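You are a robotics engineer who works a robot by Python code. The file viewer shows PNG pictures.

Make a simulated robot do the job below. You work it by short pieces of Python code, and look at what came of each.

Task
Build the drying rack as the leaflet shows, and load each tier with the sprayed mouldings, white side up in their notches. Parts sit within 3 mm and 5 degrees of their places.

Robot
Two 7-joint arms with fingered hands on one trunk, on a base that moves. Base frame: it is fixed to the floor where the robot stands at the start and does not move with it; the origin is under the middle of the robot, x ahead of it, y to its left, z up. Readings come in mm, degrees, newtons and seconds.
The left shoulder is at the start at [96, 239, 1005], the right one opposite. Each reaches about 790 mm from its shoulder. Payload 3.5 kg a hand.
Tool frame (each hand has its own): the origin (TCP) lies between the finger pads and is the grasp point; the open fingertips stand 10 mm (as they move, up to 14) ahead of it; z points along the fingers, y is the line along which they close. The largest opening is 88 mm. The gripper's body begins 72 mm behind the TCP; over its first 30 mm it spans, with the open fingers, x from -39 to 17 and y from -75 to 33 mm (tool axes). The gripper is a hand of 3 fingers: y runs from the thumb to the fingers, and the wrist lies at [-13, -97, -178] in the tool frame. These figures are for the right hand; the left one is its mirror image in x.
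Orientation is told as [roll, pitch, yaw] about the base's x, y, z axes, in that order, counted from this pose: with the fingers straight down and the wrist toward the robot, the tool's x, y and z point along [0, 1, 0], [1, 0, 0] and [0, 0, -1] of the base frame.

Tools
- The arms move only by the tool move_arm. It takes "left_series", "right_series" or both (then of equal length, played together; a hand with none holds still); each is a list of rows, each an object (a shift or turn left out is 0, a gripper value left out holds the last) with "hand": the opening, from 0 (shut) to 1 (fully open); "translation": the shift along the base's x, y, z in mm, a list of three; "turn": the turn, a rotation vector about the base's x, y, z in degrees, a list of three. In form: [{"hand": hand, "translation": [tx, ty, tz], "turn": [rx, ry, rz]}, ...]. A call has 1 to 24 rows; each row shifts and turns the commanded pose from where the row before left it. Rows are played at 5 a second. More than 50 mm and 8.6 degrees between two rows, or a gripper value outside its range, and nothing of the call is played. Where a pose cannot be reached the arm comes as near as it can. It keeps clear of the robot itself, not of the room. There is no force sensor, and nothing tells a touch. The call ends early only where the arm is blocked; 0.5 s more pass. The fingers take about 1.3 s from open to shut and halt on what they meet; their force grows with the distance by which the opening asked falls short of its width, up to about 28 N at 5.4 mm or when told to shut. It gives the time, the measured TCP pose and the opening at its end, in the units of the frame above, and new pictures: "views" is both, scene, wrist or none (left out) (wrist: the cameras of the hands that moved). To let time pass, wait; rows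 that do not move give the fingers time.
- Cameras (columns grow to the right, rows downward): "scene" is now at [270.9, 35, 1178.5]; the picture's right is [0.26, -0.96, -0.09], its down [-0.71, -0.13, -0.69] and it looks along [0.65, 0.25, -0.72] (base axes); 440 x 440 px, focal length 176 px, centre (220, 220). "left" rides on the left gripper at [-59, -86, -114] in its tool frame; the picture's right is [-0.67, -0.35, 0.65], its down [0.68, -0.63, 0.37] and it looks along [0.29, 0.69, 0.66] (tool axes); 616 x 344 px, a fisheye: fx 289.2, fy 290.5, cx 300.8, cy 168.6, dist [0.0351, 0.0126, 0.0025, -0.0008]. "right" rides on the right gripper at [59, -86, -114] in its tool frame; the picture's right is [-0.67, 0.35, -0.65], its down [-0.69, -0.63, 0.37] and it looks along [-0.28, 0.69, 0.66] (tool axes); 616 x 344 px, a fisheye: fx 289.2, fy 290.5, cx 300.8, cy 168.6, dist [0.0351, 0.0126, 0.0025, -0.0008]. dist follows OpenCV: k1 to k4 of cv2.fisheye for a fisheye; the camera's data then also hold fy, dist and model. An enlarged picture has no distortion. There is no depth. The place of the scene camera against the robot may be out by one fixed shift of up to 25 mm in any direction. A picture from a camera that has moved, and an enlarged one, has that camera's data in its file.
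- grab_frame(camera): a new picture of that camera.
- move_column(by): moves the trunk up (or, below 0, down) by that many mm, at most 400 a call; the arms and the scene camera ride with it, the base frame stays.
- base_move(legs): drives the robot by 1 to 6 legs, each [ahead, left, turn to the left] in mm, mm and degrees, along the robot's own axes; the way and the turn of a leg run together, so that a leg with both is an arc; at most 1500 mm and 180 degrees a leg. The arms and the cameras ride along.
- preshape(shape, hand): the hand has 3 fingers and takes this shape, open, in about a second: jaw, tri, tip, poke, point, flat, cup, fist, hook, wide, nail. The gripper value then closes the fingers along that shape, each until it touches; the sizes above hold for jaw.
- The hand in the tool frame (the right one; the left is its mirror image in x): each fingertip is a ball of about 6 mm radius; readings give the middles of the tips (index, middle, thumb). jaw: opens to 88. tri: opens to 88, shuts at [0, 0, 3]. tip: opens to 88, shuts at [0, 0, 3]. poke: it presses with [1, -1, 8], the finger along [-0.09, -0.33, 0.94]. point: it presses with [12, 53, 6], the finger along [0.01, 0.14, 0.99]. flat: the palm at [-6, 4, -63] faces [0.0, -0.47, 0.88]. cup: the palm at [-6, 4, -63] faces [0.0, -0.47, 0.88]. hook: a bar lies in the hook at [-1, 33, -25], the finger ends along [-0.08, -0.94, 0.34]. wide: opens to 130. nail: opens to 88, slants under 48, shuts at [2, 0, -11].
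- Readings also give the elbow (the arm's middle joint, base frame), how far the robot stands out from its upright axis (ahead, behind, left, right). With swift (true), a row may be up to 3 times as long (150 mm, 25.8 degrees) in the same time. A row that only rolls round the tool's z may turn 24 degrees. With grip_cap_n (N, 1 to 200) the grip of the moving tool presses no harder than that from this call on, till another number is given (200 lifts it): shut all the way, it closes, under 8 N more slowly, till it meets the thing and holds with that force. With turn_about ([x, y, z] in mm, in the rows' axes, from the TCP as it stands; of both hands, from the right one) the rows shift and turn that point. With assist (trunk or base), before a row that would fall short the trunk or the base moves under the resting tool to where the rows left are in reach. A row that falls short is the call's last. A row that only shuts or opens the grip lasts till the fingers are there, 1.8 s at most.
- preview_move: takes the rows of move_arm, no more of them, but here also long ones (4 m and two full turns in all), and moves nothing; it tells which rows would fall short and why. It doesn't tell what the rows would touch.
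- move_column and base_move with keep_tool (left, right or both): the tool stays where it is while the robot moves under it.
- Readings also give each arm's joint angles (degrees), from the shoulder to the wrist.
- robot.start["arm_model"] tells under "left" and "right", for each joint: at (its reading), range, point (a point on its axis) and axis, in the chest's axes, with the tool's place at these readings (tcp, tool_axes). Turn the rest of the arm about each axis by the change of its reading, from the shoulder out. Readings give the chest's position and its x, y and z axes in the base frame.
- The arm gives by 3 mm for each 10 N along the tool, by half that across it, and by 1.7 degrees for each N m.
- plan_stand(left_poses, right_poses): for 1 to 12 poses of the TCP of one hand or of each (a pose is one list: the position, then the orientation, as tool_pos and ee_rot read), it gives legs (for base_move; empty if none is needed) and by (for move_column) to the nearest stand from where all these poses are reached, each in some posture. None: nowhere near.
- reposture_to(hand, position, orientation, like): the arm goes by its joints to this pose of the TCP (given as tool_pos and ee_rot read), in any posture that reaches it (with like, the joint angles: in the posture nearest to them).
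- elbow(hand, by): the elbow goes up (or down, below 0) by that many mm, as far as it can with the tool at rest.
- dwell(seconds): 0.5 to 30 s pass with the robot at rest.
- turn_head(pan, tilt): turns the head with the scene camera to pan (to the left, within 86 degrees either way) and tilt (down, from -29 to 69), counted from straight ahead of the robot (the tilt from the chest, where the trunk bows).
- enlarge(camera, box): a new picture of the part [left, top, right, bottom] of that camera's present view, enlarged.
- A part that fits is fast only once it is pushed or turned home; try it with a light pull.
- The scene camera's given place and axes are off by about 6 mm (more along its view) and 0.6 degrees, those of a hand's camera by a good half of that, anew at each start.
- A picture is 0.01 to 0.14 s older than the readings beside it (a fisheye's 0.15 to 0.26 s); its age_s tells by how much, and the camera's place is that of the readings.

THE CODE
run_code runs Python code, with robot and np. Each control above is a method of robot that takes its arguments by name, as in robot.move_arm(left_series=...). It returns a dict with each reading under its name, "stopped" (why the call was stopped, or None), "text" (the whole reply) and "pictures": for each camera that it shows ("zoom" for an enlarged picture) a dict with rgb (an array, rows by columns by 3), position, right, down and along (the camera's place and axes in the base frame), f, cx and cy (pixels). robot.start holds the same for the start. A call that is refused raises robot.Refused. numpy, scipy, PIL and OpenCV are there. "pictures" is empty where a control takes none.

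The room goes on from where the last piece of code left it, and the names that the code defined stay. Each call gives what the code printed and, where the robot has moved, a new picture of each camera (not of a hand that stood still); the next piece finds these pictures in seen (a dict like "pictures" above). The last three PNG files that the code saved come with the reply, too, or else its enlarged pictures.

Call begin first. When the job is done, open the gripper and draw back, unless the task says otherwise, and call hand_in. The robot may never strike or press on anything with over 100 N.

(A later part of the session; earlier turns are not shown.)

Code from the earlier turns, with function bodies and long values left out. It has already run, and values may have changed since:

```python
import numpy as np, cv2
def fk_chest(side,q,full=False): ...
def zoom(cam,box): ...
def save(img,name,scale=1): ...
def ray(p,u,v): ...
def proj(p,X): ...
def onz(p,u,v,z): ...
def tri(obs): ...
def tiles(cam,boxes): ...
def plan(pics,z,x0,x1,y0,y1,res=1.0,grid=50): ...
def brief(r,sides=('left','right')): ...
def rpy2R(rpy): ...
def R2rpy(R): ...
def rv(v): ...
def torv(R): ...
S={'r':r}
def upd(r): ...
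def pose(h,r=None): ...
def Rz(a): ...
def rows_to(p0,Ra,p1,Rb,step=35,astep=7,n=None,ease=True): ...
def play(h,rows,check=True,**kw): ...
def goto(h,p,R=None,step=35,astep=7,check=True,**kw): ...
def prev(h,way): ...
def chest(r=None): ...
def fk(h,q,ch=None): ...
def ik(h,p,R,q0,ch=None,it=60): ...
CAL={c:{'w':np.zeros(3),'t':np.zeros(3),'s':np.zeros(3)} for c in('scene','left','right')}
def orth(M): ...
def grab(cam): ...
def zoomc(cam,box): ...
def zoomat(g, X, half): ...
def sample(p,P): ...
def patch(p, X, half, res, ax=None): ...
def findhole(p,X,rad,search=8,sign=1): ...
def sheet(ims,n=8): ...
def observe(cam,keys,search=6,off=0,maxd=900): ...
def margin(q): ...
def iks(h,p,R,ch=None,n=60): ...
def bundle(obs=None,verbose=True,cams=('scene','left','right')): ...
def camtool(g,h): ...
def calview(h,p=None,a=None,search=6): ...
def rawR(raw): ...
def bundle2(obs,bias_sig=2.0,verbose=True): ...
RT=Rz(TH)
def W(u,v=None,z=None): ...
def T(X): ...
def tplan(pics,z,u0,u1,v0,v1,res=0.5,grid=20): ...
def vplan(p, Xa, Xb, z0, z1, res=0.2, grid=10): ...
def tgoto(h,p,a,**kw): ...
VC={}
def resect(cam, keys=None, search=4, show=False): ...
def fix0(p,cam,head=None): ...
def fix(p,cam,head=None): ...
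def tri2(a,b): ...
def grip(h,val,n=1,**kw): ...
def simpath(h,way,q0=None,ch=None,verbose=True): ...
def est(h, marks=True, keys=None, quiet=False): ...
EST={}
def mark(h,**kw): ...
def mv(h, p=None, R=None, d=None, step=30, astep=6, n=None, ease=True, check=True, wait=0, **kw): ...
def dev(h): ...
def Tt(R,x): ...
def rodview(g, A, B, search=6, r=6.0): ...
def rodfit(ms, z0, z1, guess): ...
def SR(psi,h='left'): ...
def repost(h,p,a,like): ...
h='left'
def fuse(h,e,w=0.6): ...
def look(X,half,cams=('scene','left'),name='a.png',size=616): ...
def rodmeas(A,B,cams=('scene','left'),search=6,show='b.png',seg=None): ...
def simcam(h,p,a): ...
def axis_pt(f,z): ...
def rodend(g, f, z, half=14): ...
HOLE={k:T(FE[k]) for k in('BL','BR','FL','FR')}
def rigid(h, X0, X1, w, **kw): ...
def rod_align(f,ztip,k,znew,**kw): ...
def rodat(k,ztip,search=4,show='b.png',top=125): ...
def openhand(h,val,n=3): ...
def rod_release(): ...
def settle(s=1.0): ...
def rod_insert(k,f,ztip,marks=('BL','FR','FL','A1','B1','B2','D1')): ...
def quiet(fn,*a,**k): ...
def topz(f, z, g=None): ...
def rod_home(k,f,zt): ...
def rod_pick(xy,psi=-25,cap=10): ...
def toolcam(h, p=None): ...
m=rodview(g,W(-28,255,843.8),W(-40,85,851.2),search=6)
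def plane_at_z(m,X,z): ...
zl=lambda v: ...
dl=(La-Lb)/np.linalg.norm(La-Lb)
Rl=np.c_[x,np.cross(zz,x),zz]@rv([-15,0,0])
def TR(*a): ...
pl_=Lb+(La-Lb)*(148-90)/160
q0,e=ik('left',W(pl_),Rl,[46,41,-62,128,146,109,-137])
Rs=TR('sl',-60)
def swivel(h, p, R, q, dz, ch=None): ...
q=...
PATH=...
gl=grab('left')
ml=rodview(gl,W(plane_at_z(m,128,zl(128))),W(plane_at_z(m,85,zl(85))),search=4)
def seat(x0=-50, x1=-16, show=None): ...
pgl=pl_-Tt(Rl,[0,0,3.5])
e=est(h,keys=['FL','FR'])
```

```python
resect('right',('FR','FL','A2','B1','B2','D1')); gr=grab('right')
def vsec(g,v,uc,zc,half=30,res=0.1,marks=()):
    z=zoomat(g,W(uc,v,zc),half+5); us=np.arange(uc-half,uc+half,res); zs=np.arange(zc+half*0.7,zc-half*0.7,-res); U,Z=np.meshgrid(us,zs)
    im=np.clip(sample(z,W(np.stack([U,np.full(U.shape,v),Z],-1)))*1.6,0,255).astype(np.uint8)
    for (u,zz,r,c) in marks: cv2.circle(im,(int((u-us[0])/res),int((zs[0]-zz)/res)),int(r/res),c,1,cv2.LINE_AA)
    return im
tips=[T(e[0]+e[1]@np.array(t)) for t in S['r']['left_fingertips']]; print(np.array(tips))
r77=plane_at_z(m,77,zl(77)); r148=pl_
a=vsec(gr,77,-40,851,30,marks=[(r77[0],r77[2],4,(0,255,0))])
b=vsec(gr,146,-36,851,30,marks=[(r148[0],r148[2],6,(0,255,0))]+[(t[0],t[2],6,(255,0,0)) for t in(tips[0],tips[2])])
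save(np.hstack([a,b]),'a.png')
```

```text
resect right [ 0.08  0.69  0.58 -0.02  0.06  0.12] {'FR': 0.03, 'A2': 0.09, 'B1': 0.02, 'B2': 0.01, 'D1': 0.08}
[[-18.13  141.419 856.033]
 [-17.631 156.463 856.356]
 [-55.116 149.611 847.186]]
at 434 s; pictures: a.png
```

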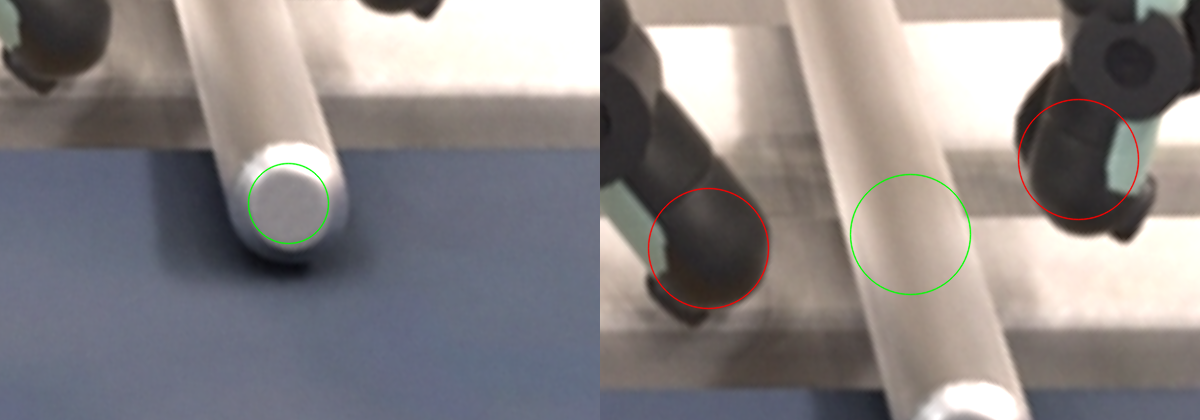

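```python
fuse(h,e,1.0)
upd(robot.move_arm(left_series=[{'hand':0.22}]))
mv(h,pgl-2*dl,Rl,n=3,ease=False,wait=0.7)
e=est(h,keys=['FL']); print(RT.T@(e[0]-EST[h][0])); print(seat())
r=upd(robot.move_arm(left_series=[{'hand':0.0}],grip_cap_n=12)); r=settle(0.6)
print(r['left_gripper_width'],r['left_fingertips'],seat())
i1=vsec(grab('right'),144,-36,851,30)
mv(h,d=[0,0,6],step=3,ease=False,wait=0.6)
for i in range(4):
    r=S['r']; print(r['time_s'],r['left_gripper_width'],r['left_fingertips'],seat()); settle(1.5)
i2=vsec(grab('right'),144,-36,857,30)
save(np.hstack([i1,i2]),'a.png')
```

```text
resect left [-0.61 -0.41 -0.35 -0.01  0.02  0.  ] {'FL': 0.01}
est left cam [-35.04 146.93 853.13] read [-35.35 147.43 853.04] drot [0.17 0.08 0.08]
[0.911 0.77  1.09 ]
(-1.77, -0.5, 5.78, 0.021)
10.0 [[-5.0, 9.2, 2.2], [10.1, 10.7, 3.2], [0.5, -10.5, 2.0]] (-1.57, -0.2, 5.91, 0.019)
439.6 10.0 [[-5.0, 9.2, 2.2], [10.1, 10.7, 3.2], [0.5, -10.5, 2.0]] (-1.71, 1.5, 5.91, 0.016)
441.1 10.0 [[-5.0, 9.2, 2.2], [10.1, 10.7, 3.2], [0.5, -10.5, 2.0]] (-1.69, 1.5, 5.91, 0.014)
442.6 10.1 [[-6.8, 8.4, 2.7], [10.1, 10.7, 3.2], [1.3, -10.0, 1.9]] (-1.75, -0.8, 6.01, 0.043)
444.1 10.1 [[-6.8, 8.4, 2.7], [10.1, 10.7, 3.2], [0.0, -9.8, 1.9]] (-1.75, -0.2, 6.0, 0.039)
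at 446 s; pictures: scene, left, a.png
```

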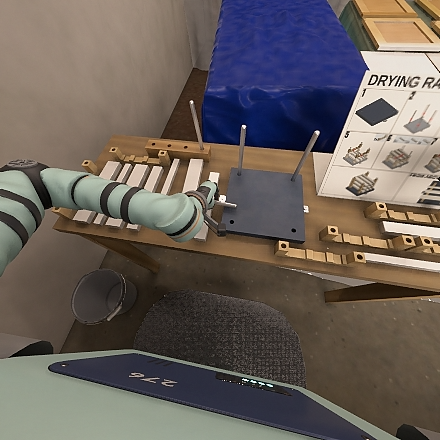

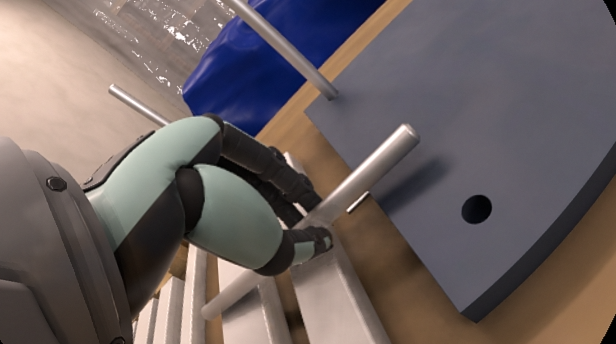

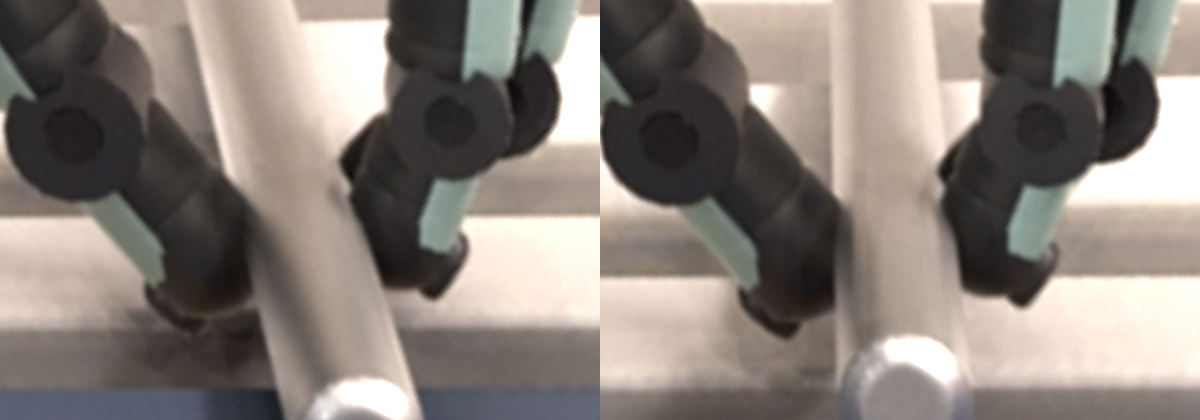

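```python
def gs(): r=S['r']; return r['left_gripper_width'],r['left_fingertips'],seat()
for s,p,R in PATH[::-1][:3]:
    mv(h,p,R,step=12,astep=4,wait=0.5); print(s,gs(),S['r']['left_joint angles'],T(S['r']['left_elbow']).round())
look(T(EST[h][0]),110,('scene','right','left'),'a.png',440)
```

```text
0 (9.3, [[-6.8, 8.4, 2.7], [9.1, 10.3, 4.6], [-1.3, -11.1, 2.7]], (-1.82, 3.0, 5.95, 0.067)) [65.5, 47.6, -77.0, 133.0, 156.4, 109.8, -120.3] [-160.  466. 1050.]
0.15 (9.3, [[-6.8, 8.4, 2.7], [9.1, 10.3, 4.6], [-1.3, -11.1, 2.7]], (-1.97, 3.2, 6.0, 0.061)) [58.2, 51.9, -69.6, 136.8, 157.0, 100.3, -110.1] [-185.  495. 1040.]
0.3 (9.7, [[-6.8, 8.4, 2.7], [9.8, 8.6, 3.2], [0.0, -11.3, 2.4]], (-1.94, 2.1, 5.95, 0.028)) [52.4, 52.8, -63.1, 139.1, 156.7, 92.9, -99.8] [-203.  505. 1020.]
at 451 s; pictures: scene, left, a.png
```

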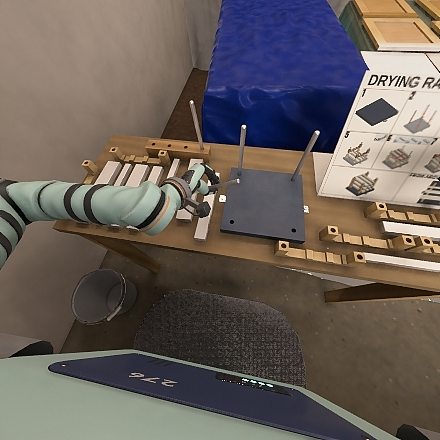

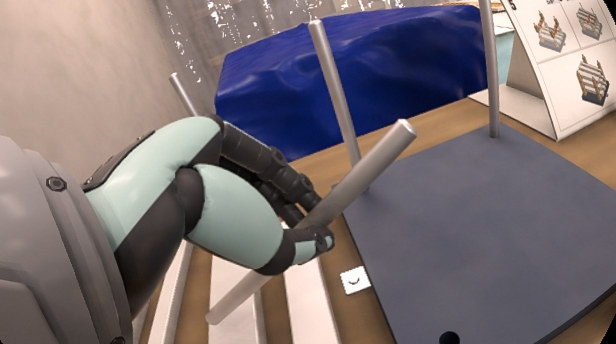

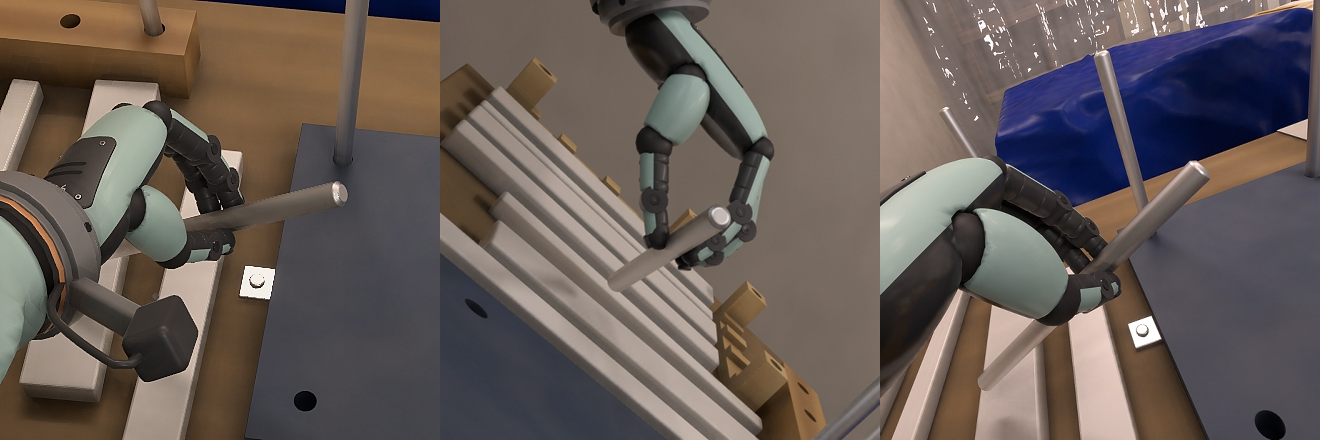

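```python
s,p,R=PATH[2]; mv(h,p,R,step=12,astep=4)
r=upd(robot.elbow(hand='left',by=110)); print(gs(),r['left_joint angles'],T(r['left_elbow']).round(),dev(h))
for p,R in ((PATH[1][1]+[0,-10,-10],PATH[1][2]),([-45,40,1000],Rs)):
    mv(h,p,R,step=12,astep=4); print(gs(),S['r']['left_joint angles'],T(S['r']['left_elbow']).round())
Ri=TR('sl',-90); zi=RT.T@Ri[:,2]
mv(h,np.array([-87.9,-84.9,992])-3*zi,Ri,step=15,astep=4); print(gs(),S['r']['left_joint angles'],T(S['r']['left_elbow']).round())
upd(robot.turn_head(pan=-15,tilt=50)); settle(0.6)
look([-88,-85,950],120,('scene','right'),'a.png',600)
```

```text
(9.7, [[-6.8, 8.4, 2.7], [9.8, 8.6, 3.2], [0.0, -11.3, 2.4]], (-1.81, 2.1, 6.1, 0.035)) [71.4, 57.9, -83.1, 141.3, 150.1, 89.3, -62.9] [-171.  501. 1102.] (array([ 1.5, -1.1, -1. ]), array([ 0.27, -0.18,  0.23]))
(9.7, [[-6.8, 8.4, 2.7], [9.8, 8.6, 3.2], [0.0, -11.3, 2.4]], (-1.77, 2.0, 6.12, 0.024)) [62.3, 51.4, -78.8, 139.2, 134.3, 89.7, -46.9] [-175.  489. 1051.]
(9.7, [[-6.8, 8.4, 2.7], [9.8, 8.6, 3.2], [0.0, -11.3, 2.4]], (-1.66, 1.5, 6.07, 0.022)) [52.8, 35.9, -76.6, 131.3, 113.8, 93.5, -35.3] [-186.  430.  971.]
(9.7, [[-6.8, 8.4, 2.7], [9.8, 8.6, 3.2], [0.0, -11.3, 2.4]], (-1.64, 1.8, 6.05, 0.074)) [64.8, 28.8, -82.7, 119.3, 130.1, 59.2, -14.1] [-144.  380. 1003.]
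at 462 s; pictures: scene, left, a.png
```

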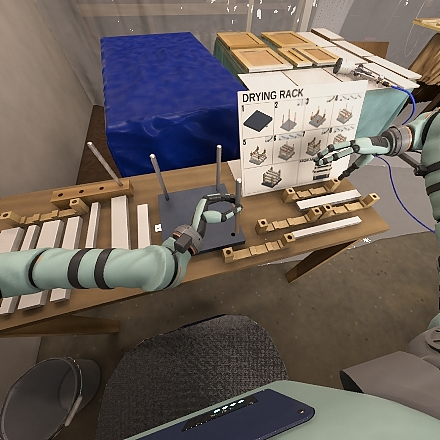

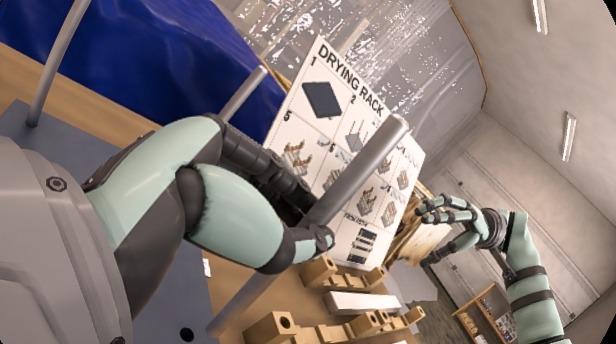

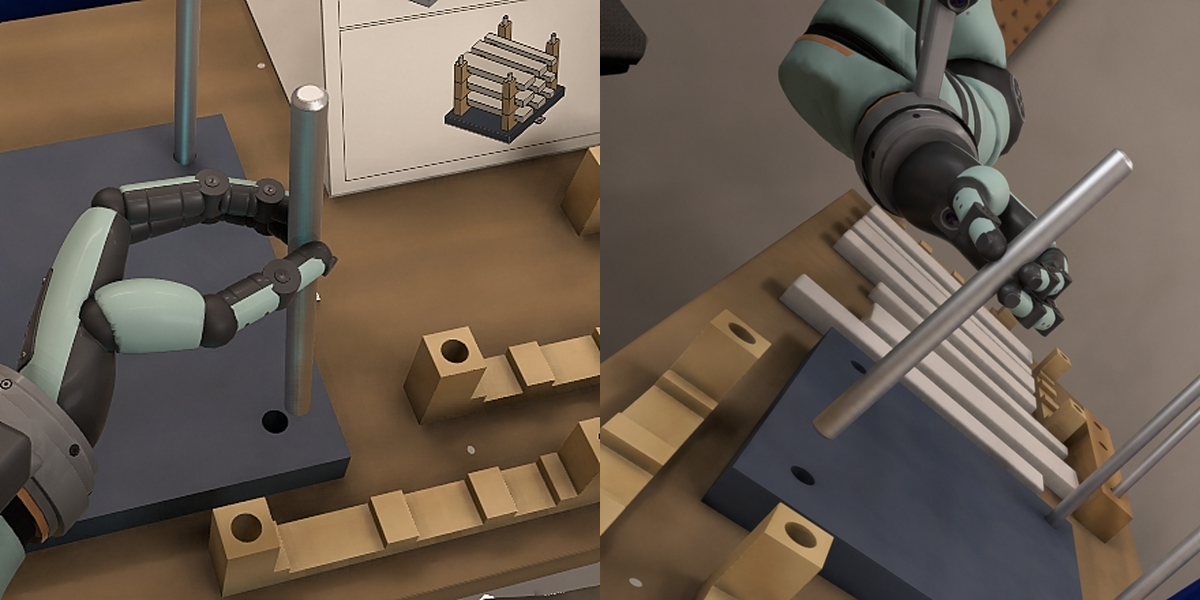

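```python
MK=('FR','FL','A1','A2','B1','B2','D1'); resect('scene',MK); resect('right',MK)
def rodat2(k,ztip,guess=(0,0),search=5,show=None,lo=8,hi=85,seg=None):
    u,v=HOLE[k][:2]
    ms=rodmeas([u,v,ztip+hi],[u+guess[0],v+guess[1],max(ztip+lo,852)],('scene','right'),search=search,show=show,seg=seg)
    f=rodfit(ms,ztip+190,ztip,[(u,v)]*2); print('top off',(f[0][0]-HOLE[k])[:2].round(2),'foot off',(f[1][0]-HOLE[k])[:2].round(2)); return f
f=rodat2('FR',872,(-6,-5),search=12,show='b.png',seg={'right':([-88,-85,1050],[-96,-90,880]),'scene':([-88,-85,1050],[-96,-90,880])})
zt=topz(f,1062); print(zt)
g=grab('scene');gr=grab('right')
save(np.hstack([rodend(g,f,1062),rodend(gr,f,1062),rodend(g,f,872),rodend(gr,f,872)]),'a.png',1.6)
```

```text
resect scene [-0.01 -0.06 -0.11 -0.01  0.01 -0.01] {'FR': 0.08, 'A1': 0.08, 'A2': 0.07, 'B1': 0.12, 'B2': 0.01, 'D1': 0.04}
resect right [ 0.65  1.41  0.18 -0.03  0.01  0.04] {'FR': 0.06, 'A2': 0.09, 'B1': 0.02, 'B2': 0.03, 'D1': 0.05}
scene r 6.03 rms 0.045 n 137 [-0.34 -0.94  0.09]
right r 5.92 rms 0.035 n 161 [ 0.99 -0.14 -0.07]
top off [6.34 7.35] foot off [-8.02 -5.34]
1060.0
at 462 s; pictures: b.png, a.png
```

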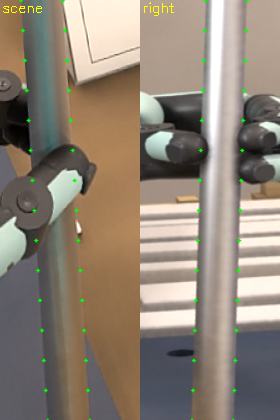

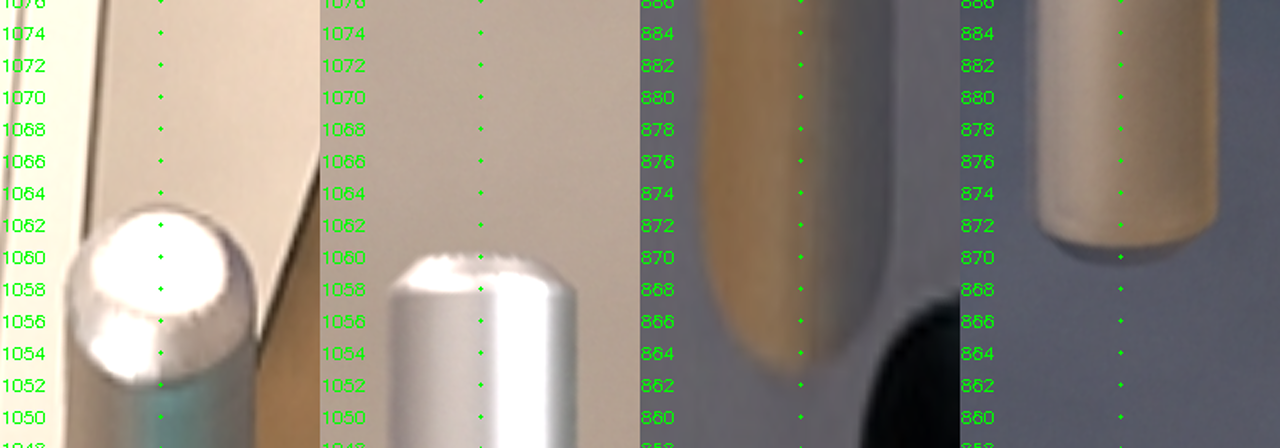

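```python
def rodfull(k,ztip,search=6,show=None):
    u,v=HOLE[k][:2]; a=[u,v,ztip+182]; b=[u,v,max(ztip+8,852)]
    ms=rodmeas(a,b,('scene','right'),search=search,show=show)
    f=rodfit(ms,ztip+190,ztip,[(u,v)]*2); print('top off',(f[0][0]-HOLE[k])[:2].round(2),'foot off',(f[1][0]-HOLE[k])[:2].round(2)); return f
def rod_enter(k,f,ztip):
    rod_align(f,ztip,k,849,step=8,astep=2,wait=0.8)
    resect('scene',MK); resect('right',MK)
    f=rodfull(k,849,show='b.png'); zt=topz(f,1039); print(zt,gs())
    if not 1035.5<zt<1043: raise RuntimeError('height')
    tip=axis_pt(f,zt-190); c=(HOLE[k]-tip)[:2]; dz=839-(zt-190)
    if np.linalg.norm(c)>5: raise RuntimeError('far off')
    rows=[{'translation':[float(x) for x in RT@np.array(d)]} for d in ([c[0]*0.6,c[1]*0.6,0],[c[0]*0.4,c[1]*0.4,dz*0.1],[0,0,dz*0.2],[0,0,dz*0.2],[0,0,dz*0.25],[0,0,dz*0.25])]
    upd(robot.move_arm(left_series=rows)); EST[h]=(EST[h][0]+RT@np.array([c[0],c[1],dz]),EST[h][1]); settle(0.5)
    f=rodfull(k,839); zt=topz(f,1030); print(zt,dev(h),gs())
    return f,zt
f,zt=rod_enter('FR',f,870.8)
look([-88,-85,848],22,('scene','right'),'a.png',500)
```

```text
tip off [-8.11 -5.42] tilt fix [ 3.81 -4.31  0.  ]
resect scene [-0.02 -0.1  -0.06 -0.01  0.01 -0.  ] {'A1': 0.05, 'A2': 0.05, 'B1': 0.14, 'B2': 0.02, 'D1': 0.04}
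resect right [ 0.62  1.43  0.19 -0.04  0.01  0.03] {'FR': 0.07, 'A2': 0.09, 'B1': 0.02, 'B2': 0.03, 'D1': 0.05}
scene r 5.80 rms 0.071 n 149 [-0.47 -0.88 -0.01]
right r 6.01 rms 0.036 n 168 [ 0.99 -0.12  0.03]
top off [-1.95 -0.44] foot off [ 4.49 -2.31]
1039.1 (8.5, [[-3.3, 9.2, 3.4], [9.8, 8.6, 3.2], [-0.2, -9.6, 2.3]], (-1.38, 4.6, 6.01, 0.028))
Traceback (most recent call last):
  File "code75", line 17, in <module>
    f,zt=rod_enter('FR',f,870.8)
         ~~~~~~~~~^^^^^^^^^^^^^^
  File "code75", line 12, in rod_enter
    if np.linalg.norm(c)>5: raise RuntimeError('far off')
                            ^^^^^^^^^^^^^^^^^^^^^^^^^^^^^
RuntimeError: far off
at 464 s; pictures: scene, left, b.png
```

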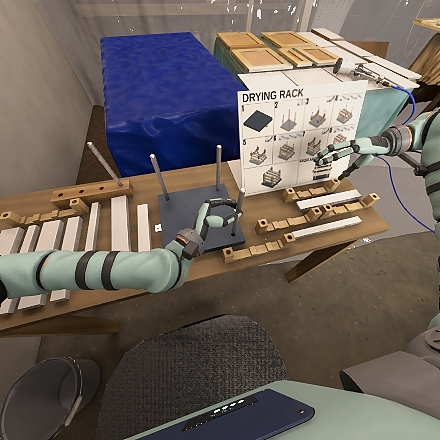

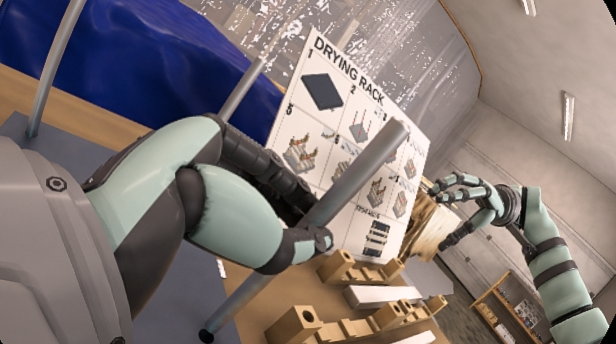

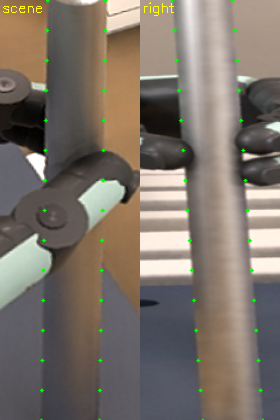

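```python
f=rodfull('FR',849); zt=topz(f,1039); print(zt)
f,zt=rod_enter('FR',f,zt-190)
look([-88,-85,848],22,('scene','right'),'a.png',500)
```

```text
scene r 5.81 rms 0.070 n 149 [-0.47 -0.88 -0.01]
right r 6.01 rms 0.035 n 168 [ 0.99 -0.12  0.03]
top off [-1.94 -0.45] foot off [ 4.49 -2.31]
1039.1
tip off [ 4.49 -2.3 ] tilt fix [ 0.56  1.94 -0.  ]
resect scene [-0.03 -0.08 -0.05 -0.01  0.01 -0.  ] {'A1': 0.05, 'A2': 0.06, 'B1': 0.14, 'B2': 0.01, 'D1': 0.03}
resect right [ 0.62  1.38  0.15 -0.02  0.03  0.04] {'A2': 0.07, 'B1': 0.05, 'B2': 0.04, 'D1': 0.05}
scene r 5.84 rms 0.102 n 152 [-0.48 -0.88 -0.02]
right r 6.00 rms 0.035 n 166 [ 0.99 -0.11  0.05]
top off [-3.87  0.42] foot off [ 5.19 -0.91]
1038.3 (8.5, [[-3.3, 9.2, 3.4], [9.8, 8.6, 3.2], [0.3, -10.4, 2.5]], (-1.22, 2.6, 6.02, 0.031))
Traceback (most recent call last):
  File "code76", line 3, in <module>
    f,zt=rod_enter('FR',f,zt-190)
         ~~~~~~~~~^^^^^^^^^^^^^^^
  File "code75", line 12, in rod_enter
    if np.linalg.norm(c)>5: raise RuntimeError('far off')
                            ^^^^^^^^^^^^^^^^^^^^^^^^^^^^^
RuntimeError: far off
at 465 s; pictures: scene, b.png
```

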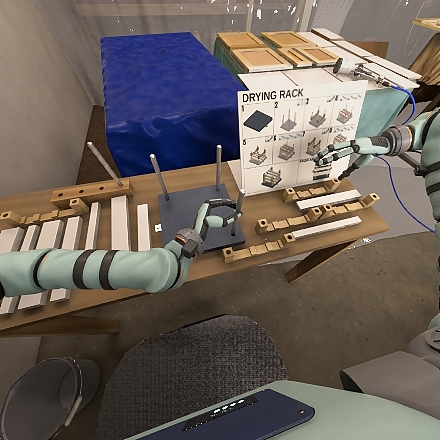

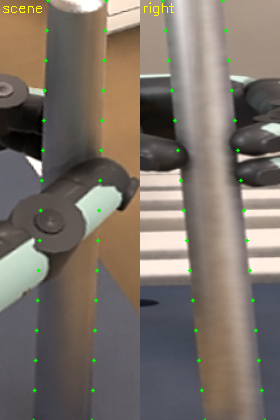

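```python
def rod_poke(k):
    settle(0.5); f=quiet(rodfull,k,849,search=9); zt=topz(f,1039)
    tip=axis_pt(f,zt-190); c=(HOLE[k]-tip)[:2]; dz=839-(zt-190); print('foot',-c.round(2),'top',(f[0][0]-HOLE[k])[:2].round(2),zt)
    if np.linalg.norm(c)>10 or not -14<dz<-6: raise RuntimeError('far off')
    rows=[{'translation':[float(x) for x in RT@np.array(d)]} for d in ([c[0]*0.6,c[1]*0.6,0],[c[0]*0.4,c[1]*0.4,dz*0.1],[0,0,dz*0.2],[0,0,dz*0.2],[0,0,dz*0.25],[0,0,dz*0.25])]
    upd(robot.move_arm(left_series=rows)); EST[h]=(EST[h][0]+RT@np.array([c[0],c[1],dz]),EST[h][1]); settle(0.5)
    f=rodfull(k,839,search=12); zt=topz(f,1030); print(zt,dev(h),gs())
    return f,zt
f,zt=rod_poke('FR')
look([-88,-85,848],22,('scene','right'),'a.png',500)
```

```text
foot [ 5.18 -0.94] top [-3.9   0.39] 1038.3
scene r 5.94 rms 0.079 n 136 [-0.46 -0.89 -0.01]
right r 5.98 rms 0.041 n 165 [ 0.99 -0.1   0.05]
top off [-8.74  3.69] foot off [0.56 0.12]
1030.1 (array([0. , 0.3, 0. ]), array([ 0.13, -0.04,  0.19])) (8.4, [[-3.3, 9.2, 3.4], [9.4, 8.3, 3.3], [0.3, -10.4, 2.5]], (-1.13, 2.8, 6.03, 0.034))
at 468 s; pictures: scene, left, a.png
```

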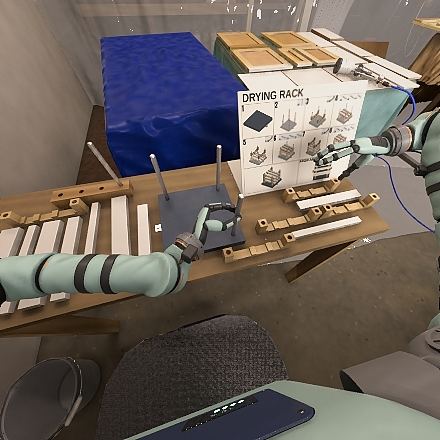

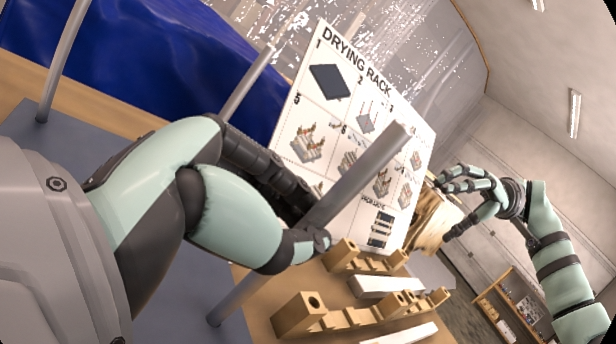

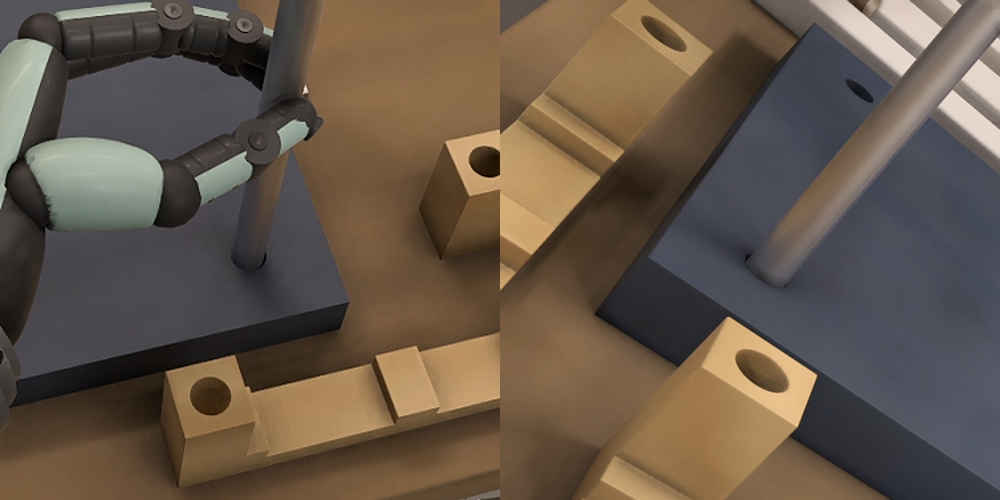

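```python
def rod_home(k,f,zt):
    h='left'
    d=f[0][0]-f[1][0]; d/=np.linalg.norm(d); w=np.degrees(np.cross(d,[0,0,1]))
    rigid(h,axis_pt(f,844),[HOLE[k][0],HOLE[k][1],843],w,n=3,ease=False); zt-=1
    mv(h,d=[0,0,1020-zt],step=2,ease=False,wait=0.5)
    f=quiet(rodfull,k,829); zt=topz(f,1020); zg=T(EST[h][0])[2]; c=-(axis_pt(f,zg)-HOLE[k])[:2]*0.8; print('mid',zt,c,dev(h),gs())
    if zt>1023.5: raise RuntimeError('stuck?')
    mv(h,d=[c[0],c[1],1009-zt],step=2,ease=False,wait=0.5)
    f=quiet(rodfull,k,825); print('pushed',topz(f,1014),(f[0][0]-HOLE[k])[:2].round(1),dev(h),S['r']['left_fingertips']); i1=rodend(grab('right'),f,1014)
    mv(h,d=[0,0,10],step=2,ease=False,wait=0.5)
    f=quiet(rodfull,k,825); z=topz(f,1014); print('pulled',z,(f[0][0]-HOLE[k])[:2].round(1),dev(h),S['r']['left_fingertips'])
    save(np.hstack([i1,rodend(grab('right'),f,1014)]),'a.png',1.3)
    mv(h,d=[0,0,-5],step=2,ease=False)
    return z
z=rod_home('FR',f,zt)
```

```text
mid 1021.4 [-0.07   0.356] (array([ 1.9, -0.6, -0.7]), array([ 0.17, -0.04,  0.2 ])) (10.0, [[-6.3, 8.0, 3.1], [10.6, 8.8, 3.6], [0.2, -10.2, 1.7]], (-1.05, 2.5, 6.06, 0.027))
pushed 1014.4 [-1.   0.7] (array([ 1.7, -0.6,  2.8]), array([ 0.07, -0.14,  0.1 ])) [[-6.3, 8.3, 2.3], [9.1, 9.5, 2.9], [-2.9, -10.4, 1.8]]
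pulled 1014.5999999999999 [-0.2  0.7] (array([ 1.2, -0. , -2.1]), array([ 0.17, -0.04,  0.1 ])) [[-5.0, 9.0, 2.5], [10.3, 10.5, 2.0], [2.4, -9.6, 2.2]]
at 476 s; pictures: scene, left, a.png
```

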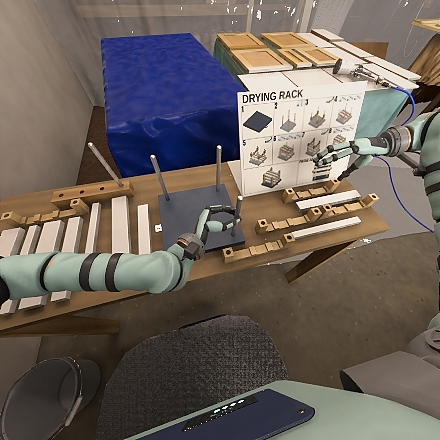

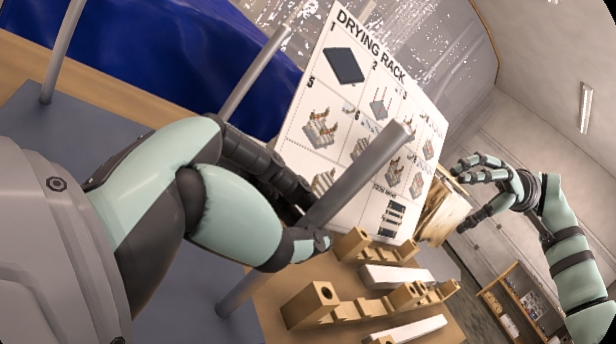

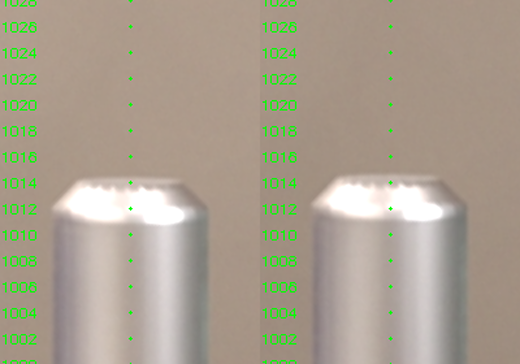

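```python
openhand('left',0.45)
z=RT.T@EST['left'][1][:,2]; z[2]=0
mv('left',d=-60*z,step=20); mv('left',d=[0,0,135],R=('sl',-85),step=30)
mv(h,[20,230,1080],('sl',-50)); print(S['r']['left_joint angles'],T(S['r']['left_elbow']).round())
mv(h,[100,260,1070],('sl',-30)); print(S['r']['left_joint angles'],T(S['r']['left_elbow']).round())
upd(robot.turn_head(pan=10,tilt=45)); settle(0.7)
resect('scene',MK); resect('right',MK)
f=quiet(rodfull,'FR',825); print('FR',(f[0][0]-HOLE['FR'])[:2].round(1))
ms=rodmeas([166,232,1005],[169,226,868],('scene','right'),search=9)
f=rodfit(ms,980,860,[(170,225)]*2); print(f)
look([168,228,950],110,('scene','right'),'a.png',500)
```

```text
[45.3, 73.1, -51.6, 141.8, 139.7, 74.1, -19.8] [-269.  574. 1084.]
[52.2, 59.0, -52.8, 126.7, 131.9, 95.8, -33.9] [-213.  528. 1048.]
resect scene [-0.04 -0.06  0.06 -0.   -0.    0.01] {'FL': 0.02, 'A1': 0.01, 'A2': 0.03, 'B1': 0.01, 'B2': 0.01, 'D1': 0.02}
resect right [ 0.69  1.39  0.08 -0.02  0.02  0.04] {'A2': 0.07, 'B1': 0.04, 'B2': 0.04, 'D1': 0.06}
FR [-0.   0.5]
scene r 5.98 rms 0.025 n 130 [ 0.37 -0.93  0.06]
right r 5.92 rms 0.016 n 130 [ 0.91 -0.4   0.02]
[(array([171.642, 233.956, 980.   ]), array([ 0.001, -0.001])), (array([170.821, 225.941, 860.   ]), array([ 0., -0.]))]
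at 486 s; pictures: scene, left, b.png, a.png
```

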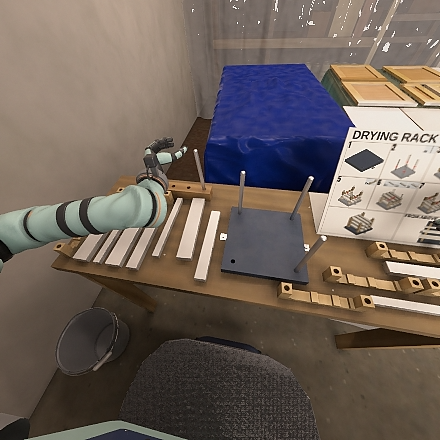

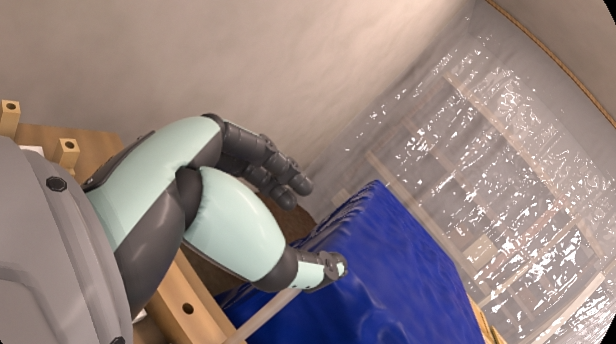

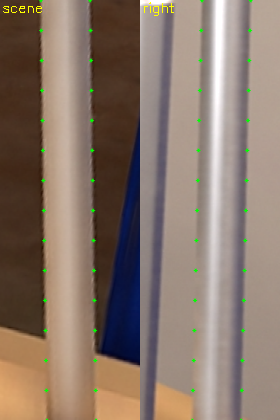

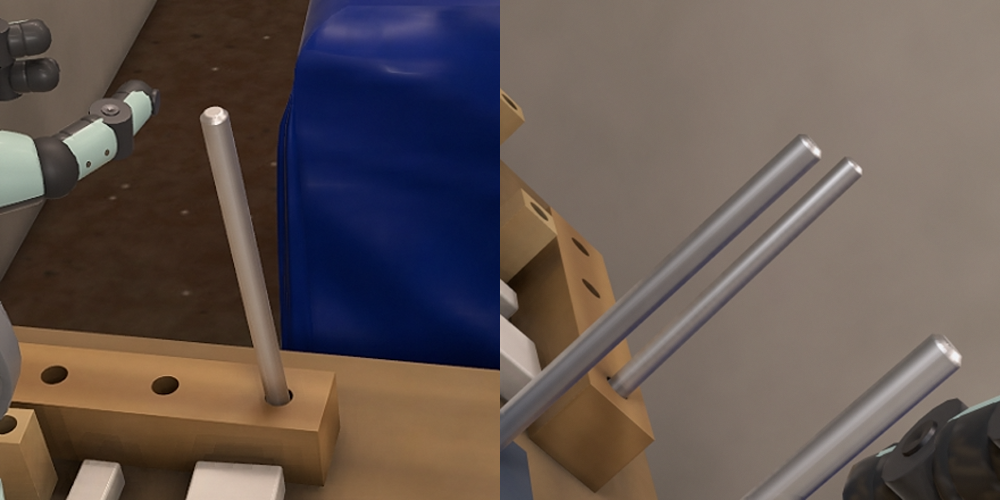

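```python
d=f[0][0]-f[1][0]; d/=np.linalg.norm(d); wl=np.degrees(np.cross([0,0,1],d))
Rg=rv(RT@wl)@TR('sl',-28); X=axis_pt(f,968); pg=X-Tt(Rg,[0,0,3.3]); zg=RT.T@Rg[:,2]
fuse(h,est(h,marks=False),0.6)
mv(h,pg-45*zg,Rg,wait=0.7); fuse(h,est(h,marks=False),0.5)
upd(robot.move_arm(left_series=[{'hand':0.3}]))
mv(h,pg,Rg,step=10,wait=0.7); e=est(h,marks=False); print(e[1].T@(W(X)-e[0]))
def gs(): r=S['r']; return r['left_gripper_width'],r['left_fingertips'],seat(-40,-14)
print(gs())
look(X,35,('scene','right','left'),'a.png',440)
```

```text
est left cam [ 100.67  258.21 1069.89] read [ 101.22  257.82 1070.54] drot [-0.07  0.18 -0.04]
est left cam [129.18 256.07 965.99] read [129.14 256.73 966.44] drot [ 0.01  0.04 -0.08]
est left cam [169.07 235.57 966.7 ] read [169.57 233.99 966.04] drot [ 0.05 -0.08 -0.15]
[-1.543 -0.49   2.771]
(24.6, [[-5.0, 19.0, 3.2], [9.3, 19.1, 3.6], [0.0, -19.0, 1.6]], (-1.99, -0.0, 5.93, 0.007))
at 492 s; pictures: scene, left, a.png
```

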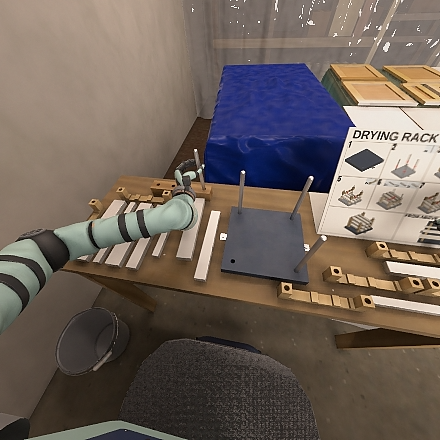

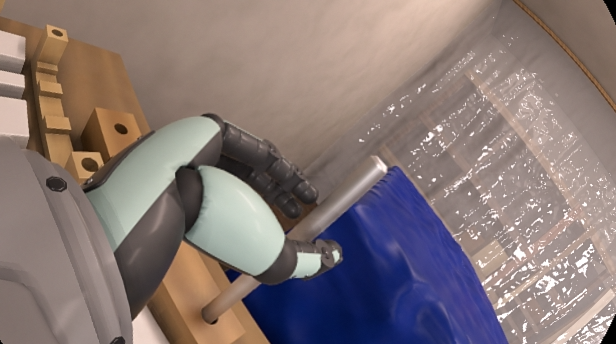

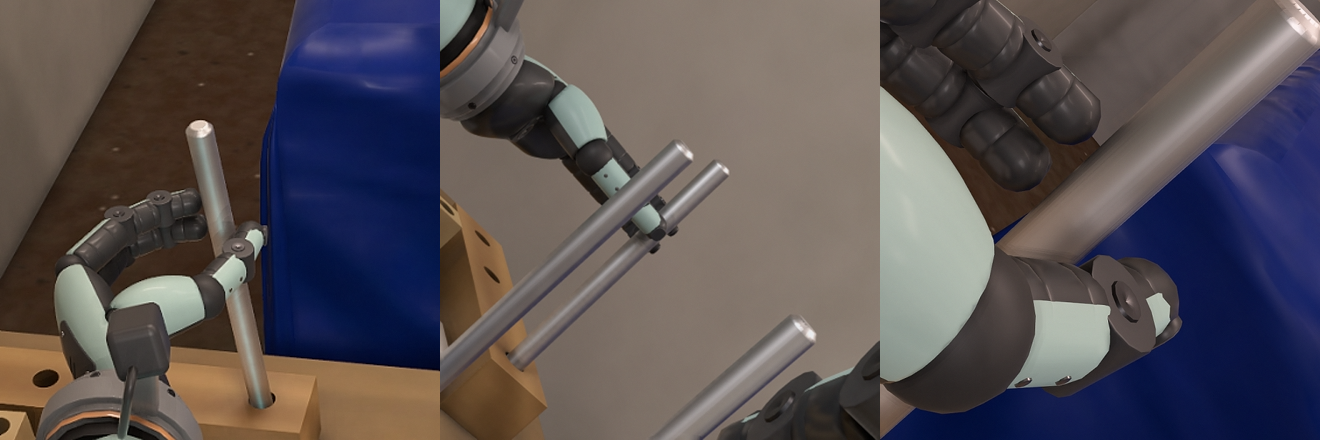

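```python
way=[([120,255,1022],('sl',-28)),([30,190,1020],('sl',-55)),([-88,88,1015],('sl',-85)),([-88,88,960],('sl',-85))]
t=prev('left',[(W(p),TR(*a)) for p,a in way]); print(t); simpath('left',way)
assert t.startswith('every')
r=upd(robot.move_arm(left_series=[{'hand':0.2},{'hand':0.0}],grip_cap_n=12)); r=settle(0.6); s0=gs(); print(s0)
assert -3.6<s0[2][0]<-0.6
rigid(h,axis_pt(f,842),[170,224.8,843],-wl,n=4,ease=False); print(gs())
mv(h,d=[0,0,54],step=8,wait=0.5); s0=gs(); print(s0)
assert -3.8<s0[2][0]<-0.3
for p,a in way[:3]:
    mv(h,p,a,step=15,astep=4); s0=gs(); print(s0,S['r']['left_joint angles'])
upd(robot.turn_head(pan=0,tilt=52)); settle(0.6)
look([-88,85,950],120,('scene','right'),'a.png',600)
```

```text
every row is in reach
left fingertips at the last pose, as now bent (base frame): [[595.0, 230.0, 966.0], [595.0, 230.0, 952.0], [558.0, 223.0, 961.0]]
[ 120.  255. 1022.] ('sl', -28) [ 50.  54. -56. 118. 126.  92. -28.] err 0.0 m 26 elbow [-214.  508. 1020.] wrist [ -82.  253. 1009.]
[  30.  190. 1020.] ('sl', -55) [ 45.  64. -60. 132. 130.  67. -14.] err 0.0 m 11 elbow [-250.  548. 1040.] wrist [-151.  280. 1007.]
[ -88.   88. 1015.] ('sl', -85) [ 46.  61. -68. 140. 131.  44.  -8.] err 0.0 m 4 elbow [-244.  539. 1030.] wrist [-200.  257. 1002.]
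[-88.  88. 960.] ('sl', -85) [ 37.  57. -67. 132. 119.  37.  -1.] err 0.0 m 11 elbow [-270.  532.  990.] wrist [-200.  257.  947.]
(5.7, [[-4.3, 5.4, 2.5], [8.6, 5.3, 3.1], [0.2, -13.9, 1.9]], (0.54, 0.8, 5.94, 0.018))
Traceback (most recent call last):
  File "code81", line 6, in <module>
    assert -3.6<s0[2][0]<-0.6
           ^^^^^^^^^^^^^^^^^^
AssertionError
at 494 s; pictures: scene, left, 1907_zoom.png
```

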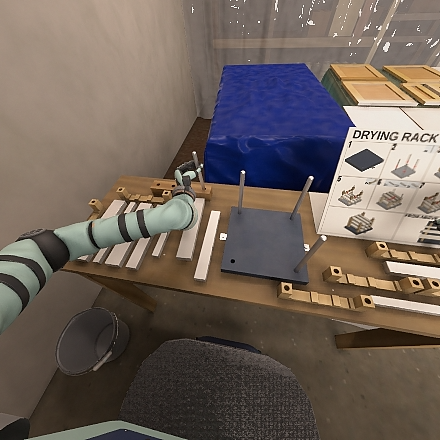

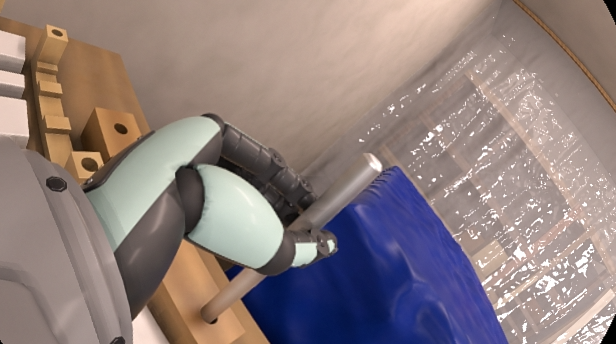

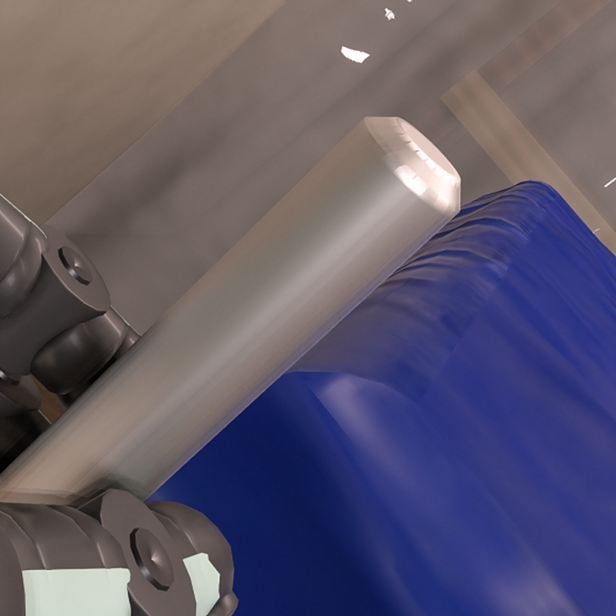

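```python
def holder_axis(show=None):
    ms=quiet(rodmeas,[170,225,955],[170,225,866],('scene','right'),search=11,show=show,seg={'scene':([170,225,1008],[170,225,866]),'right':([170,225,1008],[170,225,866])})
    f=rodfit(ms,1014,824,[(170,225)]*2); print('axis top',f[0][0][:2].round(2),'foot',f[1][0][:2].round(2),[(round(m['r'],2),round(m['rms'],2)) for m in ms]); return f
f=holder_axis('b.png')
X=axis_pt(f,968); d=f[0][0]-f[1][0]; d/=np.linalg.norm(d); w=np.degrees(np.cross(d,[0,0,1]))
rigid(h,X,[f[1][0][0],f[1][0][1],968],w,n=6,ease=False,wait=0.5); print(gs()); f=holder_axis()
upd(robot.move_arm(left_series=[{'hand':0.13},{'hand':0.17},{'hand':0.21},{'hand':0.26}])); settle(1.0); print(gs()); f=holder_axis()
look([170,225,968],35,('scene','right','left'),'a.png',440)
```

```text
axis top [165.96 239.16] foot [156.66 217.75] [(np.float64(6.08), 0.09), (np.float64(6.04), 0.07)]
(1.8, [[-0.4, 4.6, 3.2], [10.5, 3.4, 2.9], [0.3, -5.7, 0.9]], (9.85, -12.3, 5.99, 0.37))
axis top [158.86 223.48] foot [157.56 220.29] [(np.float64(6.13), 0.07), (np.float64(6.12), 0.06)]
(25.1, [[-5.0, 18.5, 2.5], [8.8, 16.3, 3.3], [0.0, -18.2, 2.1]], (8.92, -10.7, 6.01, 0.169))
axis top [160.06 230.82] foot [172.63 224.82] [(np.float64(6.05), 0.05), (np.float64(5.94), 0.02)]
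at 500 s; pictures: scene, left, b.png, a.png
```

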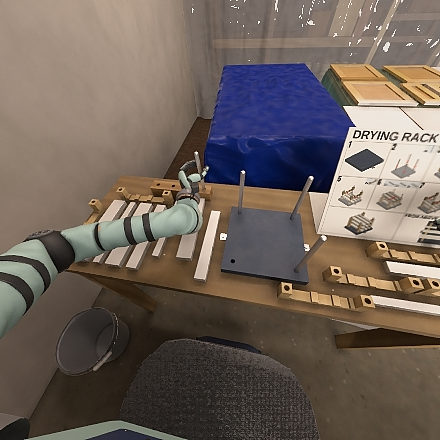

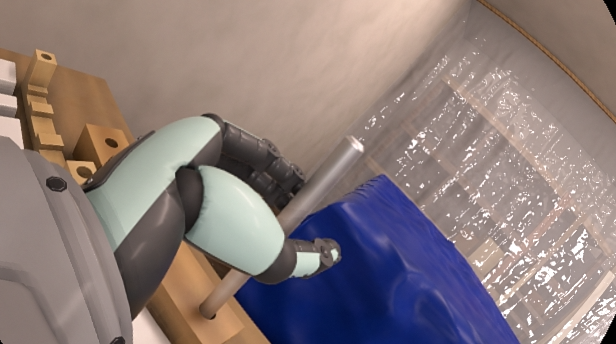

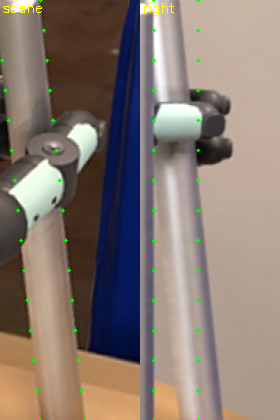

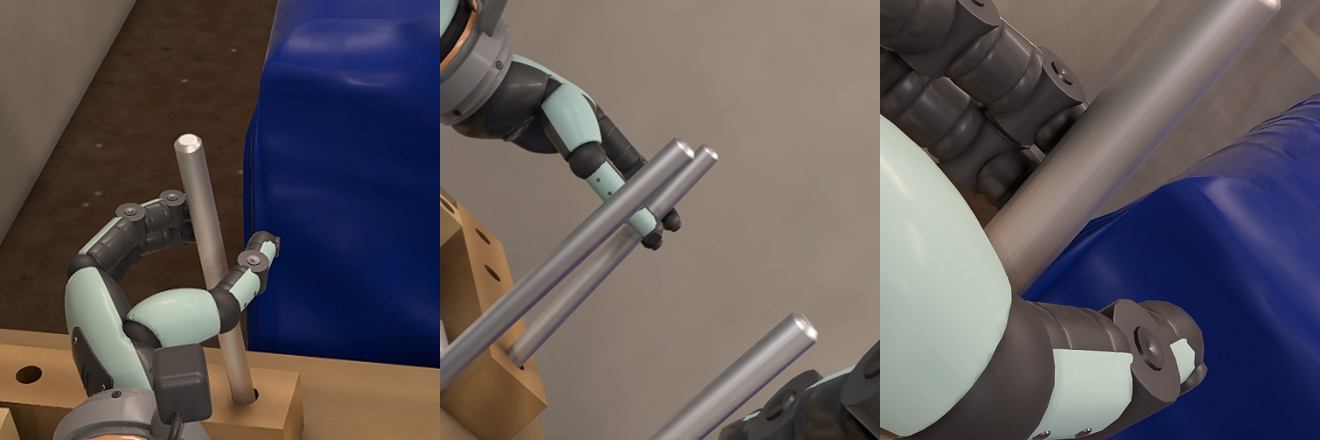

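```python
upd(robot.move_arm(left_series=[{'hand':0.35},{'hand':0.45}]))
mv('right',[5,-350,990],(75,-30),wait=1.0)
resect('scene',MK); resect('right',('FR','FL','A1','A2','B1','B2','D1','F2'))
ms=rodmeas([160,231,1008],[169,226,866],('scene','right'),search=6)
f=rodfit(ms,1014,824,[(170,225)]*2); print(f)
g=grab('scene'); save(tplan([zoomat(g,W(170,315,860),130)],859.7,135,200,185,445,0.25,10),'a.png')
```

```text
resect scene [-0.08 -0.17  0.03 -0.   -0.01  0.01] {'FL': 0.07, 'A1': 0.12, 'A2': 0.03, 'B1': 0.03, 'B2': 0.01, 'D1': 0.02}
resect right [0.07 0.55 1.2  0.02 0.03 0.04] {'A2': 0.04, 'B1': 0.04, 'B2': 0.01, 'D1': 0.03}
scene r 5.98 rms 0.038 n 121 [ 0.37 -0.93  0.05]
right r 5.93 rms 0.022 n 137 [ 0.94 -0.34  0.07]
[(array([ 158.732,  230.389, 1014.   ]), array([0.   , 0.001])), (array([170.909, 224.327, 824.   ]), array([-0., -0.]))]
at 503 s; pictures: scene, right, left, b.png, a.png
```

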